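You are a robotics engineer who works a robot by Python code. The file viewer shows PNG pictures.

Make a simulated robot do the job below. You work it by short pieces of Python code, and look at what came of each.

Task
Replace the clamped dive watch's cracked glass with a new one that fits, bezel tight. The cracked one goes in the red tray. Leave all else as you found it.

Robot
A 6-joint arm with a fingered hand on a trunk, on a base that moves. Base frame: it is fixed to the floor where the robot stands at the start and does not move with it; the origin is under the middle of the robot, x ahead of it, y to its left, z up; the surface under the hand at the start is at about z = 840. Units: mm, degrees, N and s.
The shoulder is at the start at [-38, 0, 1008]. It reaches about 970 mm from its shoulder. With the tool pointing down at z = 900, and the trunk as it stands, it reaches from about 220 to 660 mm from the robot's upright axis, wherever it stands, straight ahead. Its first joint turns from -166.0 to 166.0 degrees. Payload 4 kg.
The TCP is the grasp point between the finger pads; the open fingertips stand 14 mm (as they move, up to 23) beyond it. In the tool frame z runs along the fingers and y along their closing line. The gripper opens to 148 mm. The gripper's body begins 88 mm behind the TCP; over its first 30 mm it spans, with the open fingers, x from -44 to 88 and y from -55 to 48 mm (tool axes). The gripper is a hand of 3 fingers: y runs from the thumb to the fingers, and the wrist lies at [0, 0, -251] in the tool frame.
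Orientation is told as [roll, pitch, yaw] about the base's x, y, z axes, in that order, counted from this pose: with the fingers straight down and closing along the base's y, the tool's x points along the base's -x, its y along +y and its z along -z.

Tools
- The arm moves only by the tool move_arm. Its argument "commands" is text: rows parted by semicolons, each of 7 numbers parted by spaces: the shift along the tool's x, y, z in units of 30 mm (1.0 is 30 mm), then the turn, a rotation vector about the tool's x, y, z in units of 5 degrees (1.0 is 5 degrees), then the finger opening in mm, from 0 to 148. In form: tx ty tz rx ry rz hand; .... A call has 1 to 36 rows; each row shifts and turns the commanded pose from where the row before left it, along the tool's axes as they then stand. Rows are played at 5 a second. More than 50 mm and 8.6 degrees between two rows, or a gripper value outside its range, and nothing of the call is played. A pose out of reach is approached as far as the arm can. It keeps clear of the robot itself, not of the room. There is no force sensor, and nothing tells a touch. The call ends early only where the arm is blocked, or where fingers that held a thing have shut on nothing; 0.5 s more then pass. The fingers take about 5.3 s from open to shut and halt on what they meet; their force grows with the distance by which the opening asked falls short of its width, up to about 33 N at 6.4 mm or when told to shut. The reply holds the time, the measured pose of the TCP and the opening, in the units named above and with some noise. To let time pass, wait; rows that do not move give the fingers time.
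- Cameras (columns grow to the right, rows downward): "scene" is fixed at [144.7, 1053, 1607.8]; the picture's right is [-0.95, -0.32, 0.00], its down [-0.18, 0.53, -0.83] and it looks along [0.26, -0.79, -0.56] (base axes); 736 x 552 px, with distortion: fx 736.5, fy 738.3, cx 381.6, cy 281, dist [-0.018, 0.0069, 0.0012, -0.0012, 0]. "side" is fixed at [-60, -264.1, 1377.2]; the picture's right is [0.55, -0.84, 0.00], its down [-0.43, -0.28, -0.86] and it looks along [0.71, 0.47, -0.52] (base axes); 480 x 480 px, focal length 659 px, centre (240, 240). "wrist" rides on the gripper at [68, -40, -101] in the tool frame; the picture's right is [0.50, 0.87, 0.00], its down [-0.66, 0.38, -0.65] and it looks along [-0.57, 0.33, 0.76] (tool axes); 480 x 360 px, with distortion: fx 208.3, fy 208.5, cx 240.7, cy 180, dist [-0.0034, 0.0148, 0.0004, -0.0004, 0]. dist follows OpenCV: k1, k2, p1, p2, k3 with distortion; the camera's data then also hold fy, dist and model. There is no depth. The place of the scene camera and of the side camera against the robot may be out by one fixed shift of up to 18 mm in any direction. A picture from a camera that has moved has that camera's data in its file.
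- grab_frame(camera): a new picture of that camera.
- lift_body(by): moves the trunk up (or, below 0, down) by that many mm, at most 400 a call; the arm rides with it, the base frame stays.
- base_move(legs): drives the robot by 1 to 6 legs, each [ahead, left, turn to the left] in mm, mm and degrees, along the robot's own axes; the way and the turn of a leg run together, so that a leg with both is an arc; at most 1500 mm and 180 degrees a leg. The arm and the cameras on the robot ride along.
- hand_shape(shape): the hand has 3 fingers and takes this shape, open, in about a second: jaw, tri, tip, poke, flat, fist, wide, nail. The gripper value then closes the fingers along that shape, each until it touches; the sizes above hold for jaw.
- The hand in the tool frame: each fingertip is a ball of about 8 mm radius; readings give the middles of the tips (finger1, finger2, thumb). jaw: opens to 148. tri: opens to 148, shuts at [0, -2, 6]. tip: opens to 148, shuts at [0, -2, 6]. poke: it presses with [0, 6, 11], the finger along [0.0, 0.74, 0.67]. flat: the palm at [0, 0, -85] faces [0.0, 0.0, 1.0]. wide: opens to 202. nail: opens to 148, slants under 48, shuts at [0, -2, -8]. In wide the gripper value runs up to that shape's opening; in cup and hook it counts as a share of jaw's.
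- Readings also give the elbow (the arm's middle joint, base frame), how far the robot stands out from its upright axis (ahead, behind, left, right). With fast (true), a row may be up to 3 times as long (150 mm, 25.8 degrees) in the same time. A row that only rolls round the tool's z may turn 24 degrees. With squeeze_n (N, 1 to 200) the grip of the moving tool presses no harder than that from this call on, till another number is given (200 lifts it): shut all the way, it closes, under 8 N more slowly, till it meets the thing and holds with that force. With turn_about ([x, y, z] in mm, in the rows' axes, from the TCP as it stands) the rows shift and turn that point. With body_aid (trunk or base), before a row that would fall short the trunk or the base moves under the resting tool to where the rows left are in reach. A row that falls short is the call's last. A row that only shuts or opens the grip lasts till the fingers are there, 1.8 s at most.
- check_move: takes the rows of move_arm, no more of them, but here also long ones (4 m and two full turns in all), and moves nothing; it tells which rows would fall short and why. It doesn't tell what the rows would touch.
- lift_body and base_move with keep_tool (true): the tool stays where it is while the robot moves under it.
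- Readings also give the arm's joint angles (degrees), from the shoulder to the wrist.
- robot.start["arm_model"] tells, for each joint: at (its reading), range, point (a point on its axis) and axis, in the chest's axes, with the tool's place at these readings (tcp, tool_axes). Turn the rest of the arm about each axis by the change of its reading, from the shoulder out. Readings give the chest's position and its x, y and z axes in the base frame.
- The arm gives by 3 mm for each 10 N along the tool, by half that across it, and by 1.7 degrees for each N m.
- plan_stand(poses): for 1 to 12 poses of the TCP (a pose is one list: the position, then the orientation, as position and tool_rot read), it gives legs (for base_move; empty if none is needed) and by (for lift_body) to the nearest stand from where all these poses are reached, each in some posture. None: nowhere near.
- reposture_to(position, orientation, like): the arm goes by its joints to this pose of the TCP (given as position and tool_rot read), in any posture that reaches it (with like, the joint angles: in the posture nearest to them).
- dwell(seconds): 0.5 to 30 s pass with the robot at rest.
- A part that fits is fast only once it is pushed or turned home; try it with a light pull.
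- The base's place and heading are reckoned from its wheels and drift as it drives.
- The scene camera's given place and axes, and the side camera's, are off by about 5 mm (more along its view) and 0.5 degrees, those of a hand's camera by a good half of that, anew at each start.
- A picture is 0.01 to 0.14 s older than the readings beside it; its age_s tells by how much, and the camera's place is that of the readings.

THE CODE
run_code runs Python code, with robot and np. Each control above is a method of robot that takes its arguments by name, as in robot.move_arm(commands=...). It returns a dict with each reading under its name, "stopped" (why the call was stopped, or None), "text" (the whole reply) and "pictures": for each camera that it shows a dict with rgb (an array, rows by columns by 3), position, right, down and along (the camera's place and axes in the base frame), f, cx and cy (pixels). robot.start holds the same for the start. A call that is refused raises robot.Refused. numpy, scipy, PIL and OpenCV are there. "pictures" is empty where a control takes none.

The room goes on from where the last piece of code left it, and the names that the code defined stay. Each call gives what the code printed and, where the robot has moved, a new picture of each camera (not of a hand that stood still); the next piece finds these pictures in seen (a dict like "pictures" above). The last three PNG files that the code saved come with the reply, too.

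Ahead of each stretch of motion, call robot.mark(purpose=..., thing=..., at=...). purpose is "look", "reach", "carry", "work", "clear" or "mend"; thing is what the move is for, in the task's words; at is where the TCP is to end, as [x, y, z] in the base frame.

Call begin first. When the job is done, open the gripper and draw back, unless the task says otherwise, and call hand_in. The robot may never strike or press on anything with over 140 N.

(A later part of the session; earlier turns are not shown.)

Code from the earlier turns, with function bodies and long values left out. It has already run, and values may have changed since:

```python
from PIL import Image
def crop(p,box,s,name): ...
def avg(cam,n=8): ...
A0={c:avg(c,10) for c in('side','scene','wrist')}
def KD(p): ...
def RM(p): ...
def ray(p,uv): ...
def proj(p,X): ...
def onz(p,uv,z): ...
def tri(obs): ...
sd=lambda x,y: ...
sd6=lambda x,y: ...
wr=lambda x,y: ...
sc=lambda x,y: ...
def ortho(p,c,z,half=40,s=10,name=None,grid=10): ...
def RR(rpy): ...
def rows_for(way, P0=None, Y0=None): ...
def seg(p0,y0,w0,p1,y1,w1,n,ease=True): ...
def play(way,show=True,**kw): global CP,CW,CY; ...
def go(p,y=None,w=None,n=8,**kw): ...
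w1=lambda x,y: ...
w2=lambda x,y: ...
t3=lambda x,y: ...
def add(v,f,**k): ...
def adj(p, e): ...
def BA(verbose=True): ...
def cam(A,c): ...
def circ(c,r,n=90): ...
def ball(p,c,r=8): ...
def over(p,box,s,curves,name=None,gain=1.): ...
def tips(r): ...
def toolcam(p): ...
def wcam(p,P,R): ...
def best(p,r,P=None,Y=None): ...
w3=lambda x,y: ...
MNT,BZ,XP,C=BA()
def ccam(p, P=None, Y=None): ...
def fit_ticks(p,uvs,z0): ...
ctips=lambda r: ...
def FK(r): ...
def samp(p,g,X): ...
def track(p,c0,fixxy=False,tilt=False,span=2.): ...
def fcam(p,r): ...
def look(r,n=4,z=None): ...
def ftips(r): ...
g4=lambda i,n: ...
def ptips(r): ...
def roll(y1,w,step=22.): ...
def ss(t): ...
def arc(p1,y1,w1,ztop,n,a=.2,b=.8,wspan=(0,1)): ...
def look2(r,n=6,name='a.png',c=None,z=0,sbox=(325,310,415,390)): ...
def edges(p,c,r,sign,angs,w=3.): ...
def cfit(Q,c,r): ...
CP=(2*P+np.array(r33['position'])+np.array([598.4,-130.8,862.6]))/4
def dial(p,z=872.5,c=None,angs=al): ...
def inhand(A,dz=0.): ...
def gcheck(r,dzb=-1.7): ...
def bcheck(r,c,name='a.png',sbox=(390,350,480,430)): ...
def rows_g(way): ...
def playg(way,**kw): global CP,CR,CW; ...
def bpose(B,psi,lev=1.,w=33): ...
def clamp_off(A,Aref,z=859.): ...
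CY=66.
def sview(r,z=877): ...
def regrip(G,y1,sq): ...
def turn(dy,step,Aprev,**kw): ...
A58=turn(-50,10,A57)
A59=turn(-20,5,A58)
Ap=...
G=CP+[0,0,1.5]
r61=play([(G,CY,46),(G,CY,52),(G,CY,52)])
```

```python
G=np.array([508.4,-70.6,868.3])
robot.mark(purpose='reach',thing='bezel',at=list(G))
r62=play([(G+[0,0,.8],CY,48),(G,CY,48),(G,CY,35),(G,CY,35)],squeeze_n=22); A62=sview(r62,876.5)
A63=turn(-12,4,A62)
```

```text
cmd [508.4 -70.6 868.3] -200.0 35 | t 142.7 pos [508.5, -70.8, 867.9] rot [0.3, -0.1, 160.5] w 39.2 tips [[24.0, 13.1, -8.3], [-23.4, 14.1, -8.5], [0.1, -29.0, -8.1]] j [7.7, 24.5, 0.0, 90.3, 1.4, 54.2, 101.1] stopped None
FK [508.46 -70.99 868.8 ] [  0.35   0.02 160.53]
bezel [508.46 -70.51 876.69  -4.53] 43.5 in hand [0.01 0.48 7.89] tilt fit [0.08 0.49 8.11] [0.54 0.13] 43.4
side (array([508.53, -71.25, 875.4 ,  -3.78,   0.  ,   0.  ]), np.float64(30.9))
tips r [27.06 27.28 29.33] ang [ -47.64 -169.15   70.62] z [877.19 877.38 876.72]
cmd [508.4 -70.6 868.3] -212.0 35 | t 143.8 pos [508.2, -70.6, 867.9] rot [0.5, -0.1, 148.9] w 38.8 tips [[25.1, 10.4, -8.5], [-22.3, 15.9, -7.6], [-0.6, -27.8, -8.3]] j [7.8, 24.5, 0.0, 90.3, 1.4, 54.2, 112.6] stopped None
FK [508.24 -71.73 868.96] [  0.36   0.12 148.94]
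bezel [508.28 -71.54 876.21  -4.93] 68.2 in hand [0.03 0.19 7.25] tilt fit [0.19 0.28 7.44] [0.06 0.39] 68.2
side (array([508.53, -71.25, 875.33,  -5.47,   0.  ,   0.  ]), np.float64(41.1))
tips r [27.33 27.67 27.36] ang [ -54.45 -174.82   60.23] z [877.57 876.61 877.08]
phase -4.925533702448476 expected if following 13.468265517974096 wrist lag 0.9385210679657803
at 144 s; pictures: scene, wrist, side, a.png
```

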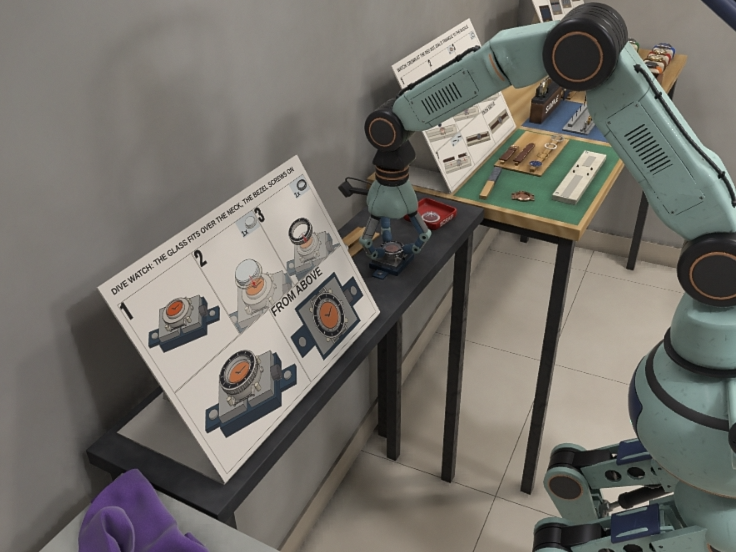

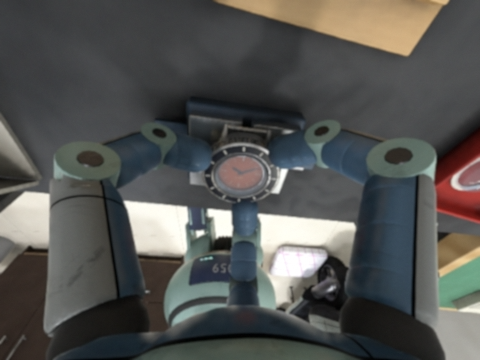

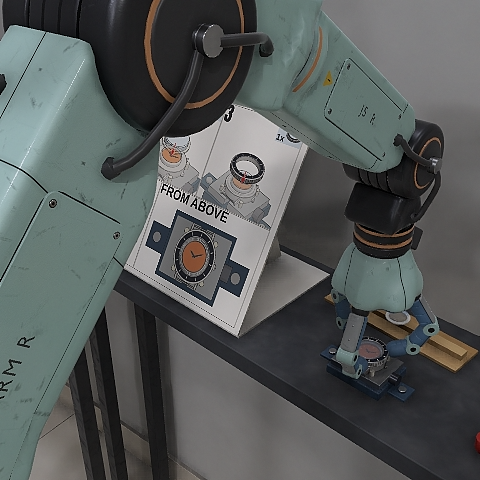

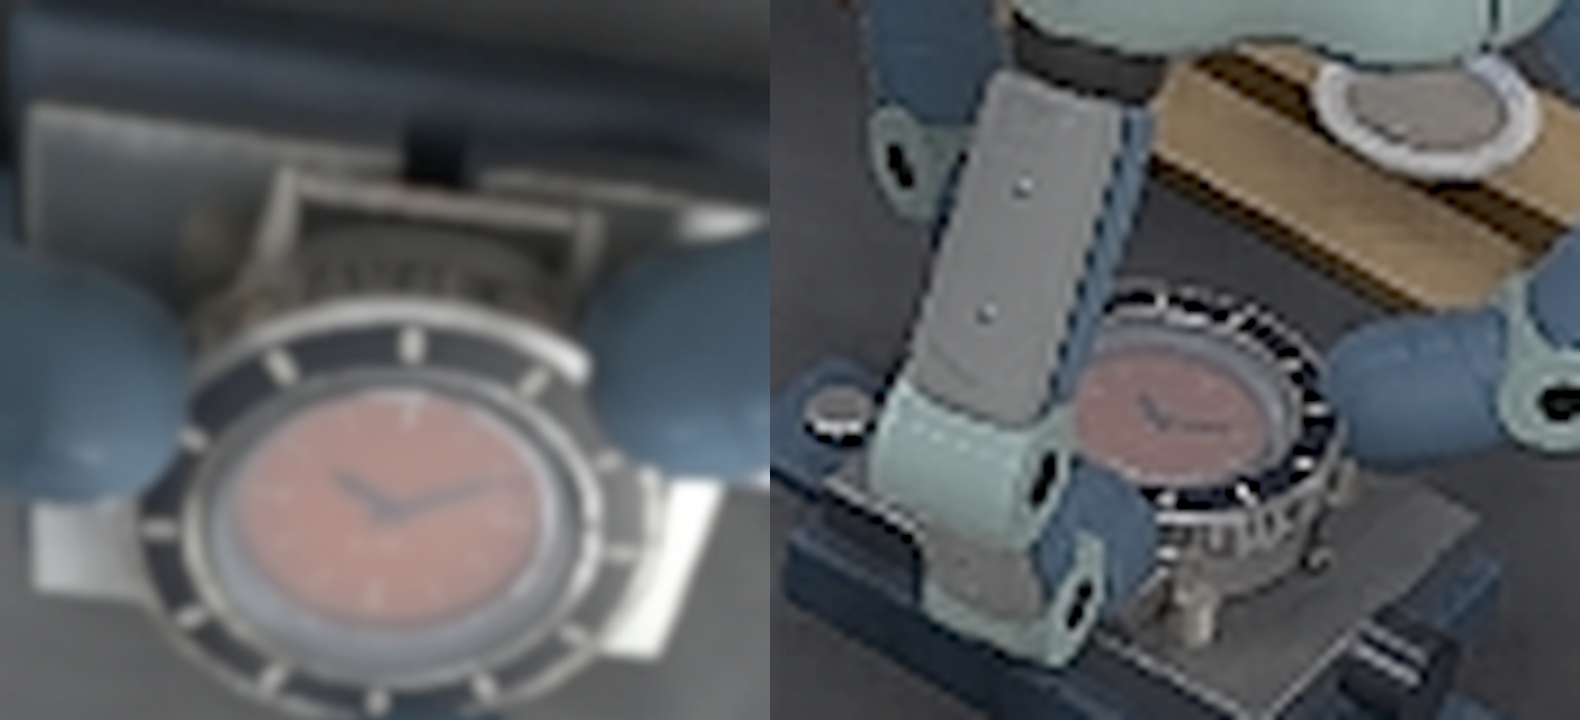

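```python
A64=turn(-8,4,A63)
if abs(A64['b'][3]-A63['b'][3])<1.5:
    robot.mark(purpose='work',thing='bezel',at=list(CP+[0,0,3]))
    r65=play([(CP+[0,0,1.5],CY+3,35),(CP+[0,0,3],CY+6,35)]); A65=sview(r65,876.5)
```

```text
cmd [508.4 -70.6 868.3] -220.0 35 | t 144.7 pos [507.5, -72.0, 869.4] rot [0.4, 0.2, 140.9] w 38.4 tips [[23.1, 12.4, -8.6], [-22.3, 15.9, -7.6], [-0.6, -27.8, -8.3]] j [7.7, 24.5, 0.0, 90.1, 1.3, 54.4, 120.8] stopped None
FK [508.85 -71.65 870.12] [  0.37   0.19 140.89]
bezel [507.71 -70.67 875.14  -4.76] 66.0 in hand [-1.15  0.98  5.02] tilt fit [-0.97  0.94  5.16] [-0.65  0.23] 66.3
side (array([508.53, -71.25, 875.31,  -5.34,   0.  ,   0.  ]), np.float64(56.1))
tips r [26.63 27.01 27.8 ] ang [-66.86 176.96  51.15] z [878.87 877.75 878.23]
phase -4.759510239286932 expected if following -12.925533702448476 wrist lag 0.88551778384317
cmd [508.4 -70.6 871.3] -214.0 35 | t 145.7 pos [509.7, -72.4, 870.7] rot [0.2, -0.2, 146.2] w 37.8 tips [[21.2, 14.6, -8.4], [-24.5, 13.6, -8.2], [0.6, -29.8, -8.3]] j [7.9, 24.5, 0.0, 89.9, 1.6, 54.7, 115.0] stopped None
FK [509.16 -72.57 870.88] [  0.24  -0.05 146.32]
bezel [508.03 -71.4  876.1   -4.4 ] 68.6 in hand [-1.12  1.16  5.23] tilt fit [-0.88  1.14  5.5 ] [0.4  0.68] 69.5
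side (array([508.53, -71.25, 875.06,  -3.36,   0.  ,   0.  ]), np.float64(41.4))
tips r [27.15 27.27 29.2 ] ang [-67.87 177.84  52.68] z [879.32 879.16 879.05]
at 146 s; pictures: scene, wrist, side, a.png
```

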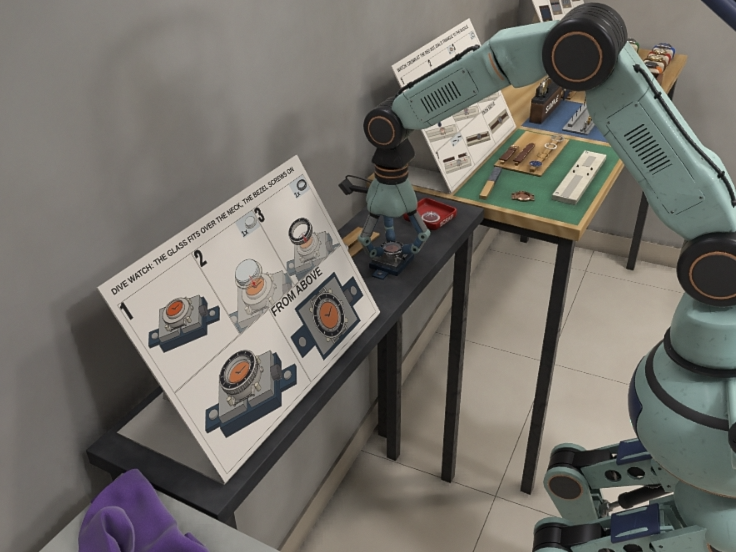

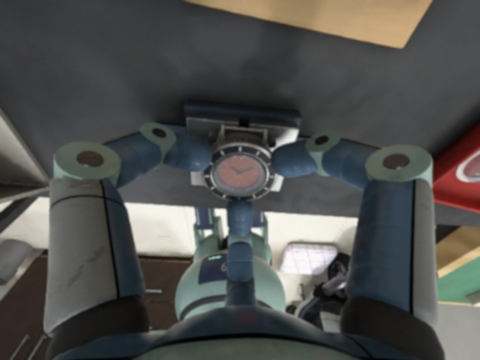

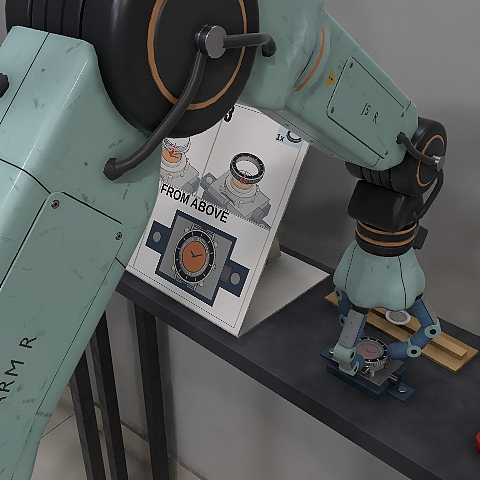

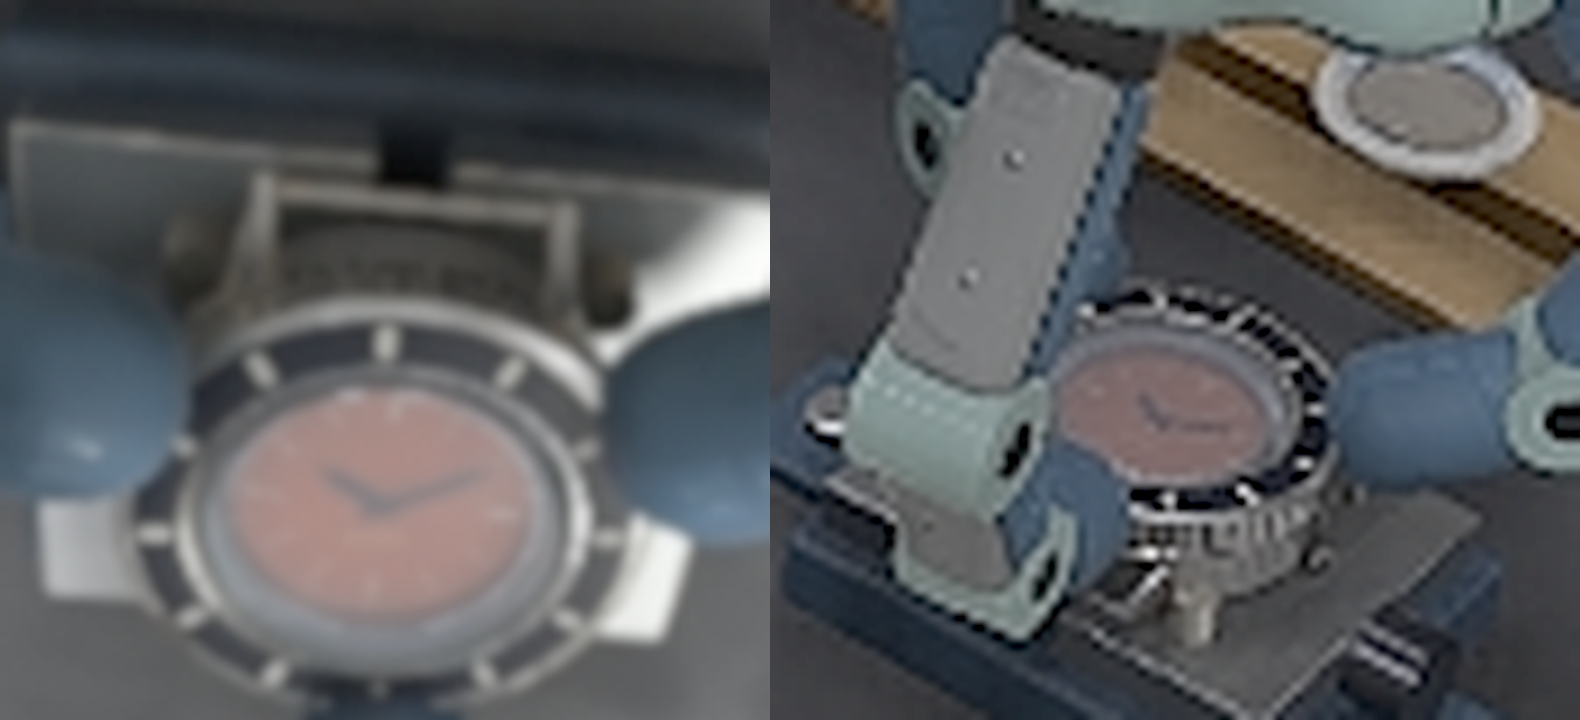

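```python
E=np.array([455.,-88.,1040.])
robot.mark(purpose='clear',thing='bezel',at=list(E))
P0=CP.copy(); n=14
way=[(P0,CY,52)]+[(np.r_[P0[:2]+(E[:2]-P0[:2])*ss((i/n-.25)/.75),P0[2]+(E[2]-P0[2])*ss(i/n)],CY,52+96*np.clip((i-2)/(n-2),0,1)) for i in range(1,n+1)]+[(E,CY,148)]*3
r66=play(way)
AF={c:avg(c,10) for c in('side','scene','wrist')}
print(track(cam(AF,'side'),BZ,True),track(cam(A0,'side'),BZ,True))
Image.fromarray(np.hstack([over(cam(A,'side'),(342,330,396,378),14,[circ(BZ,22.5)],None,1.3) for A in(AF,A0)])).save('a.png')
Image.fromarray(np.hstack([over(cam(A,'side'),(315,270,480,410),5,[],None,1.2) for A in(AF,A0)])).save('b.png')
Image.fromarray(np.hstack([over(cam(A,'scene'),(340,185,470,290),6,[],None,1.2) for A in(AF,A0)])).save('c.png')
```

```text
cmd [ 455.  -88. 1040.] -214.0 148 | t 150.0 pos [455.8, -87.8, 1039.7] rot [0.0, -0.1, 146.1] w 147.7 tips [[71.3, 41.0, 5.6], [-70.9, 41.4, 5.7], [0.0, -82.4, 4.9]] j [11.6, 8.3, 0.0, 86.8, 2.3, 74.0, 111.8] stopped None
(array([508.53, -71.25, 875.54,  -4.28,   0.  ,   0.  ]), np.float64(111.5)) (array([508.53, -71.25, 875.67,  -9.9 ,   0.  ,   0.  ]), np.float64(112.8))
at 150 s; pictures: scene, wrist, side, a.png, b.png, c.png
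```

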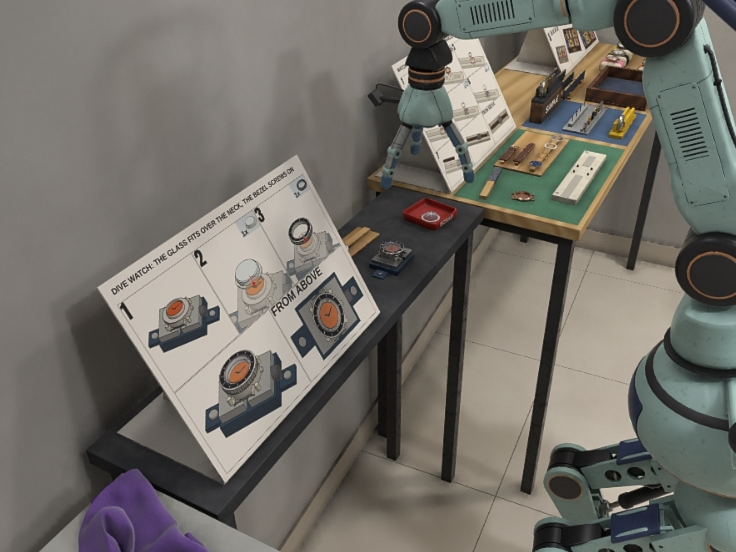

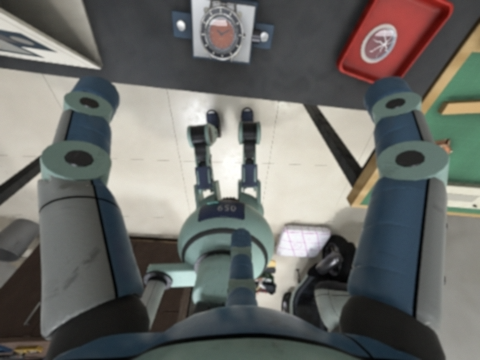

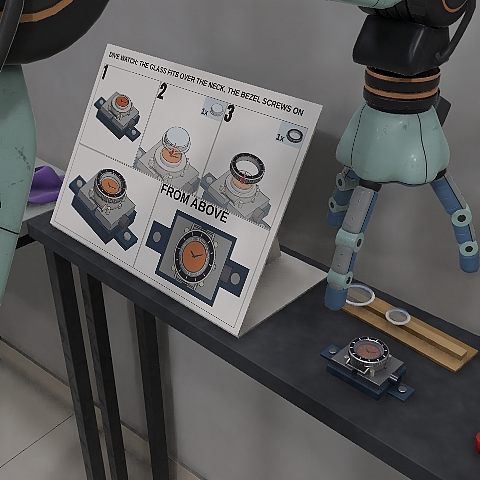

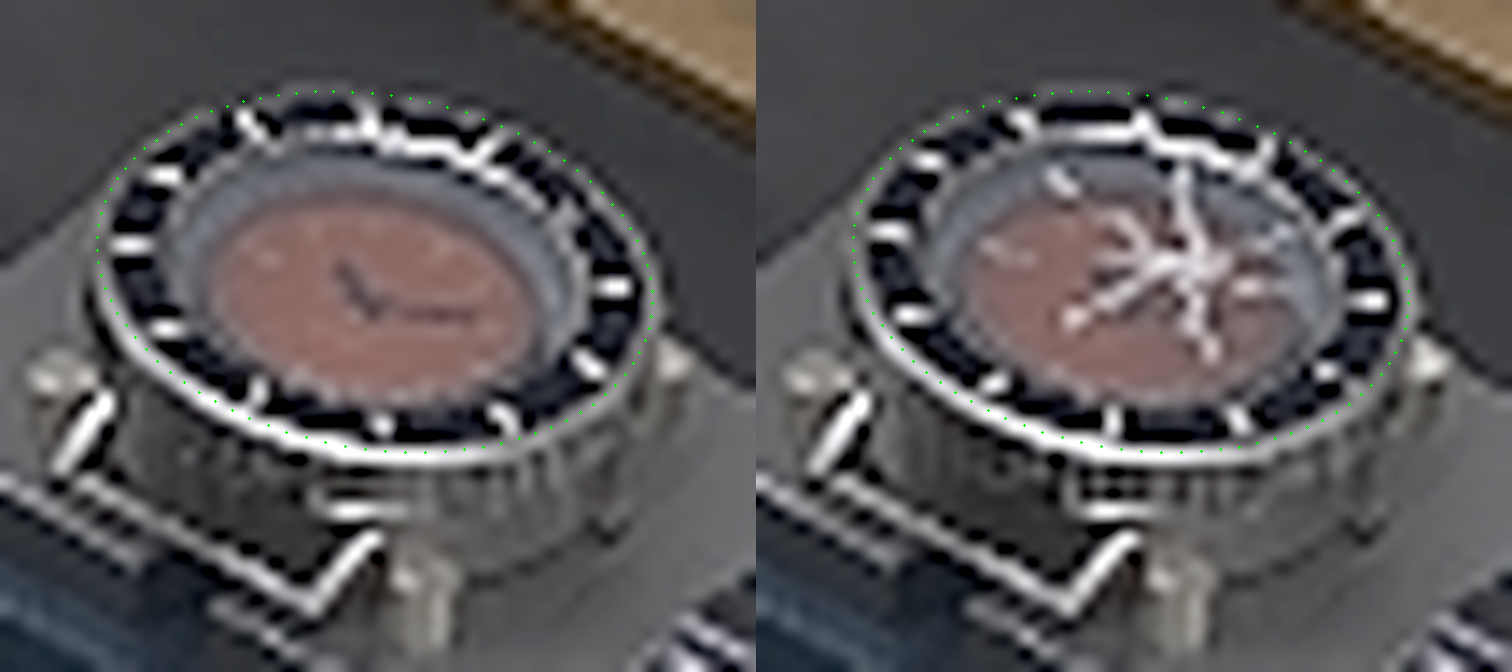

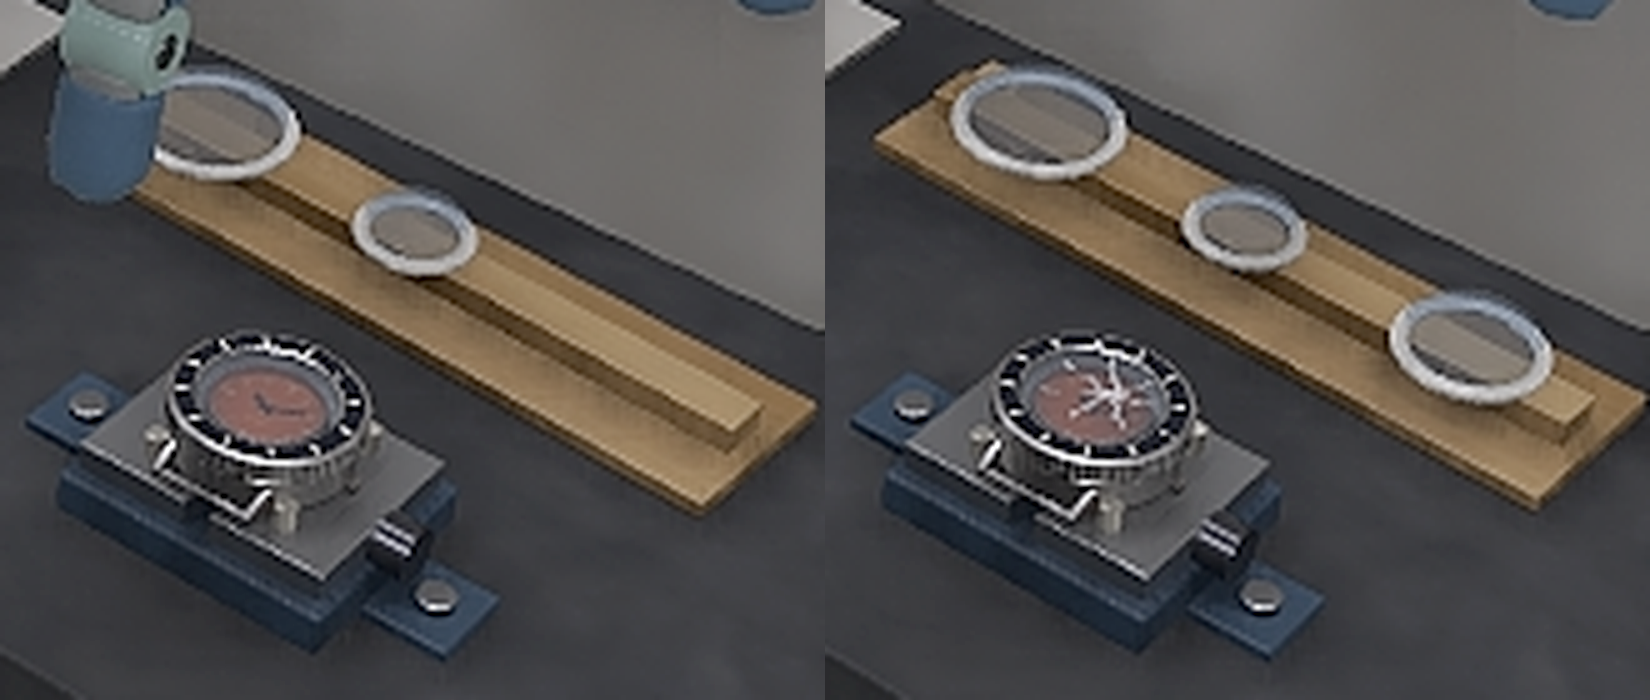

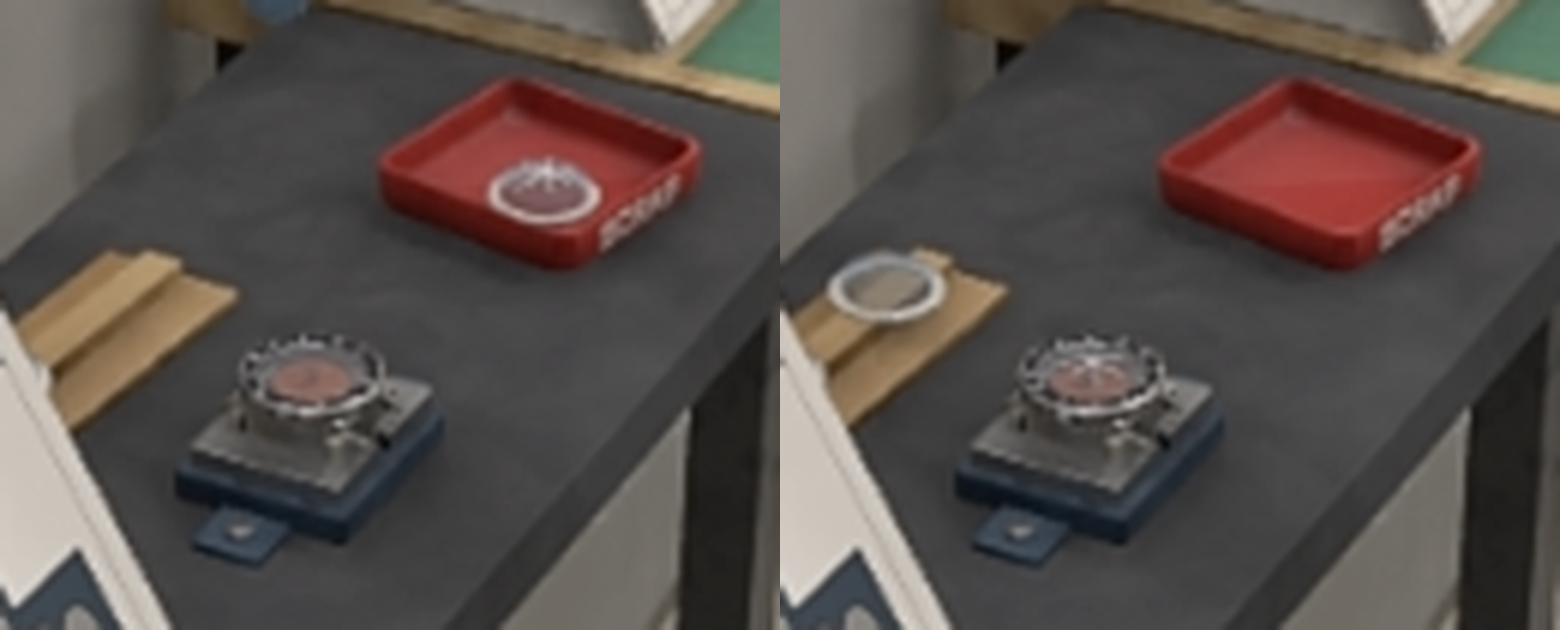

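Request:
hand_in()

```text
Handed in.
```

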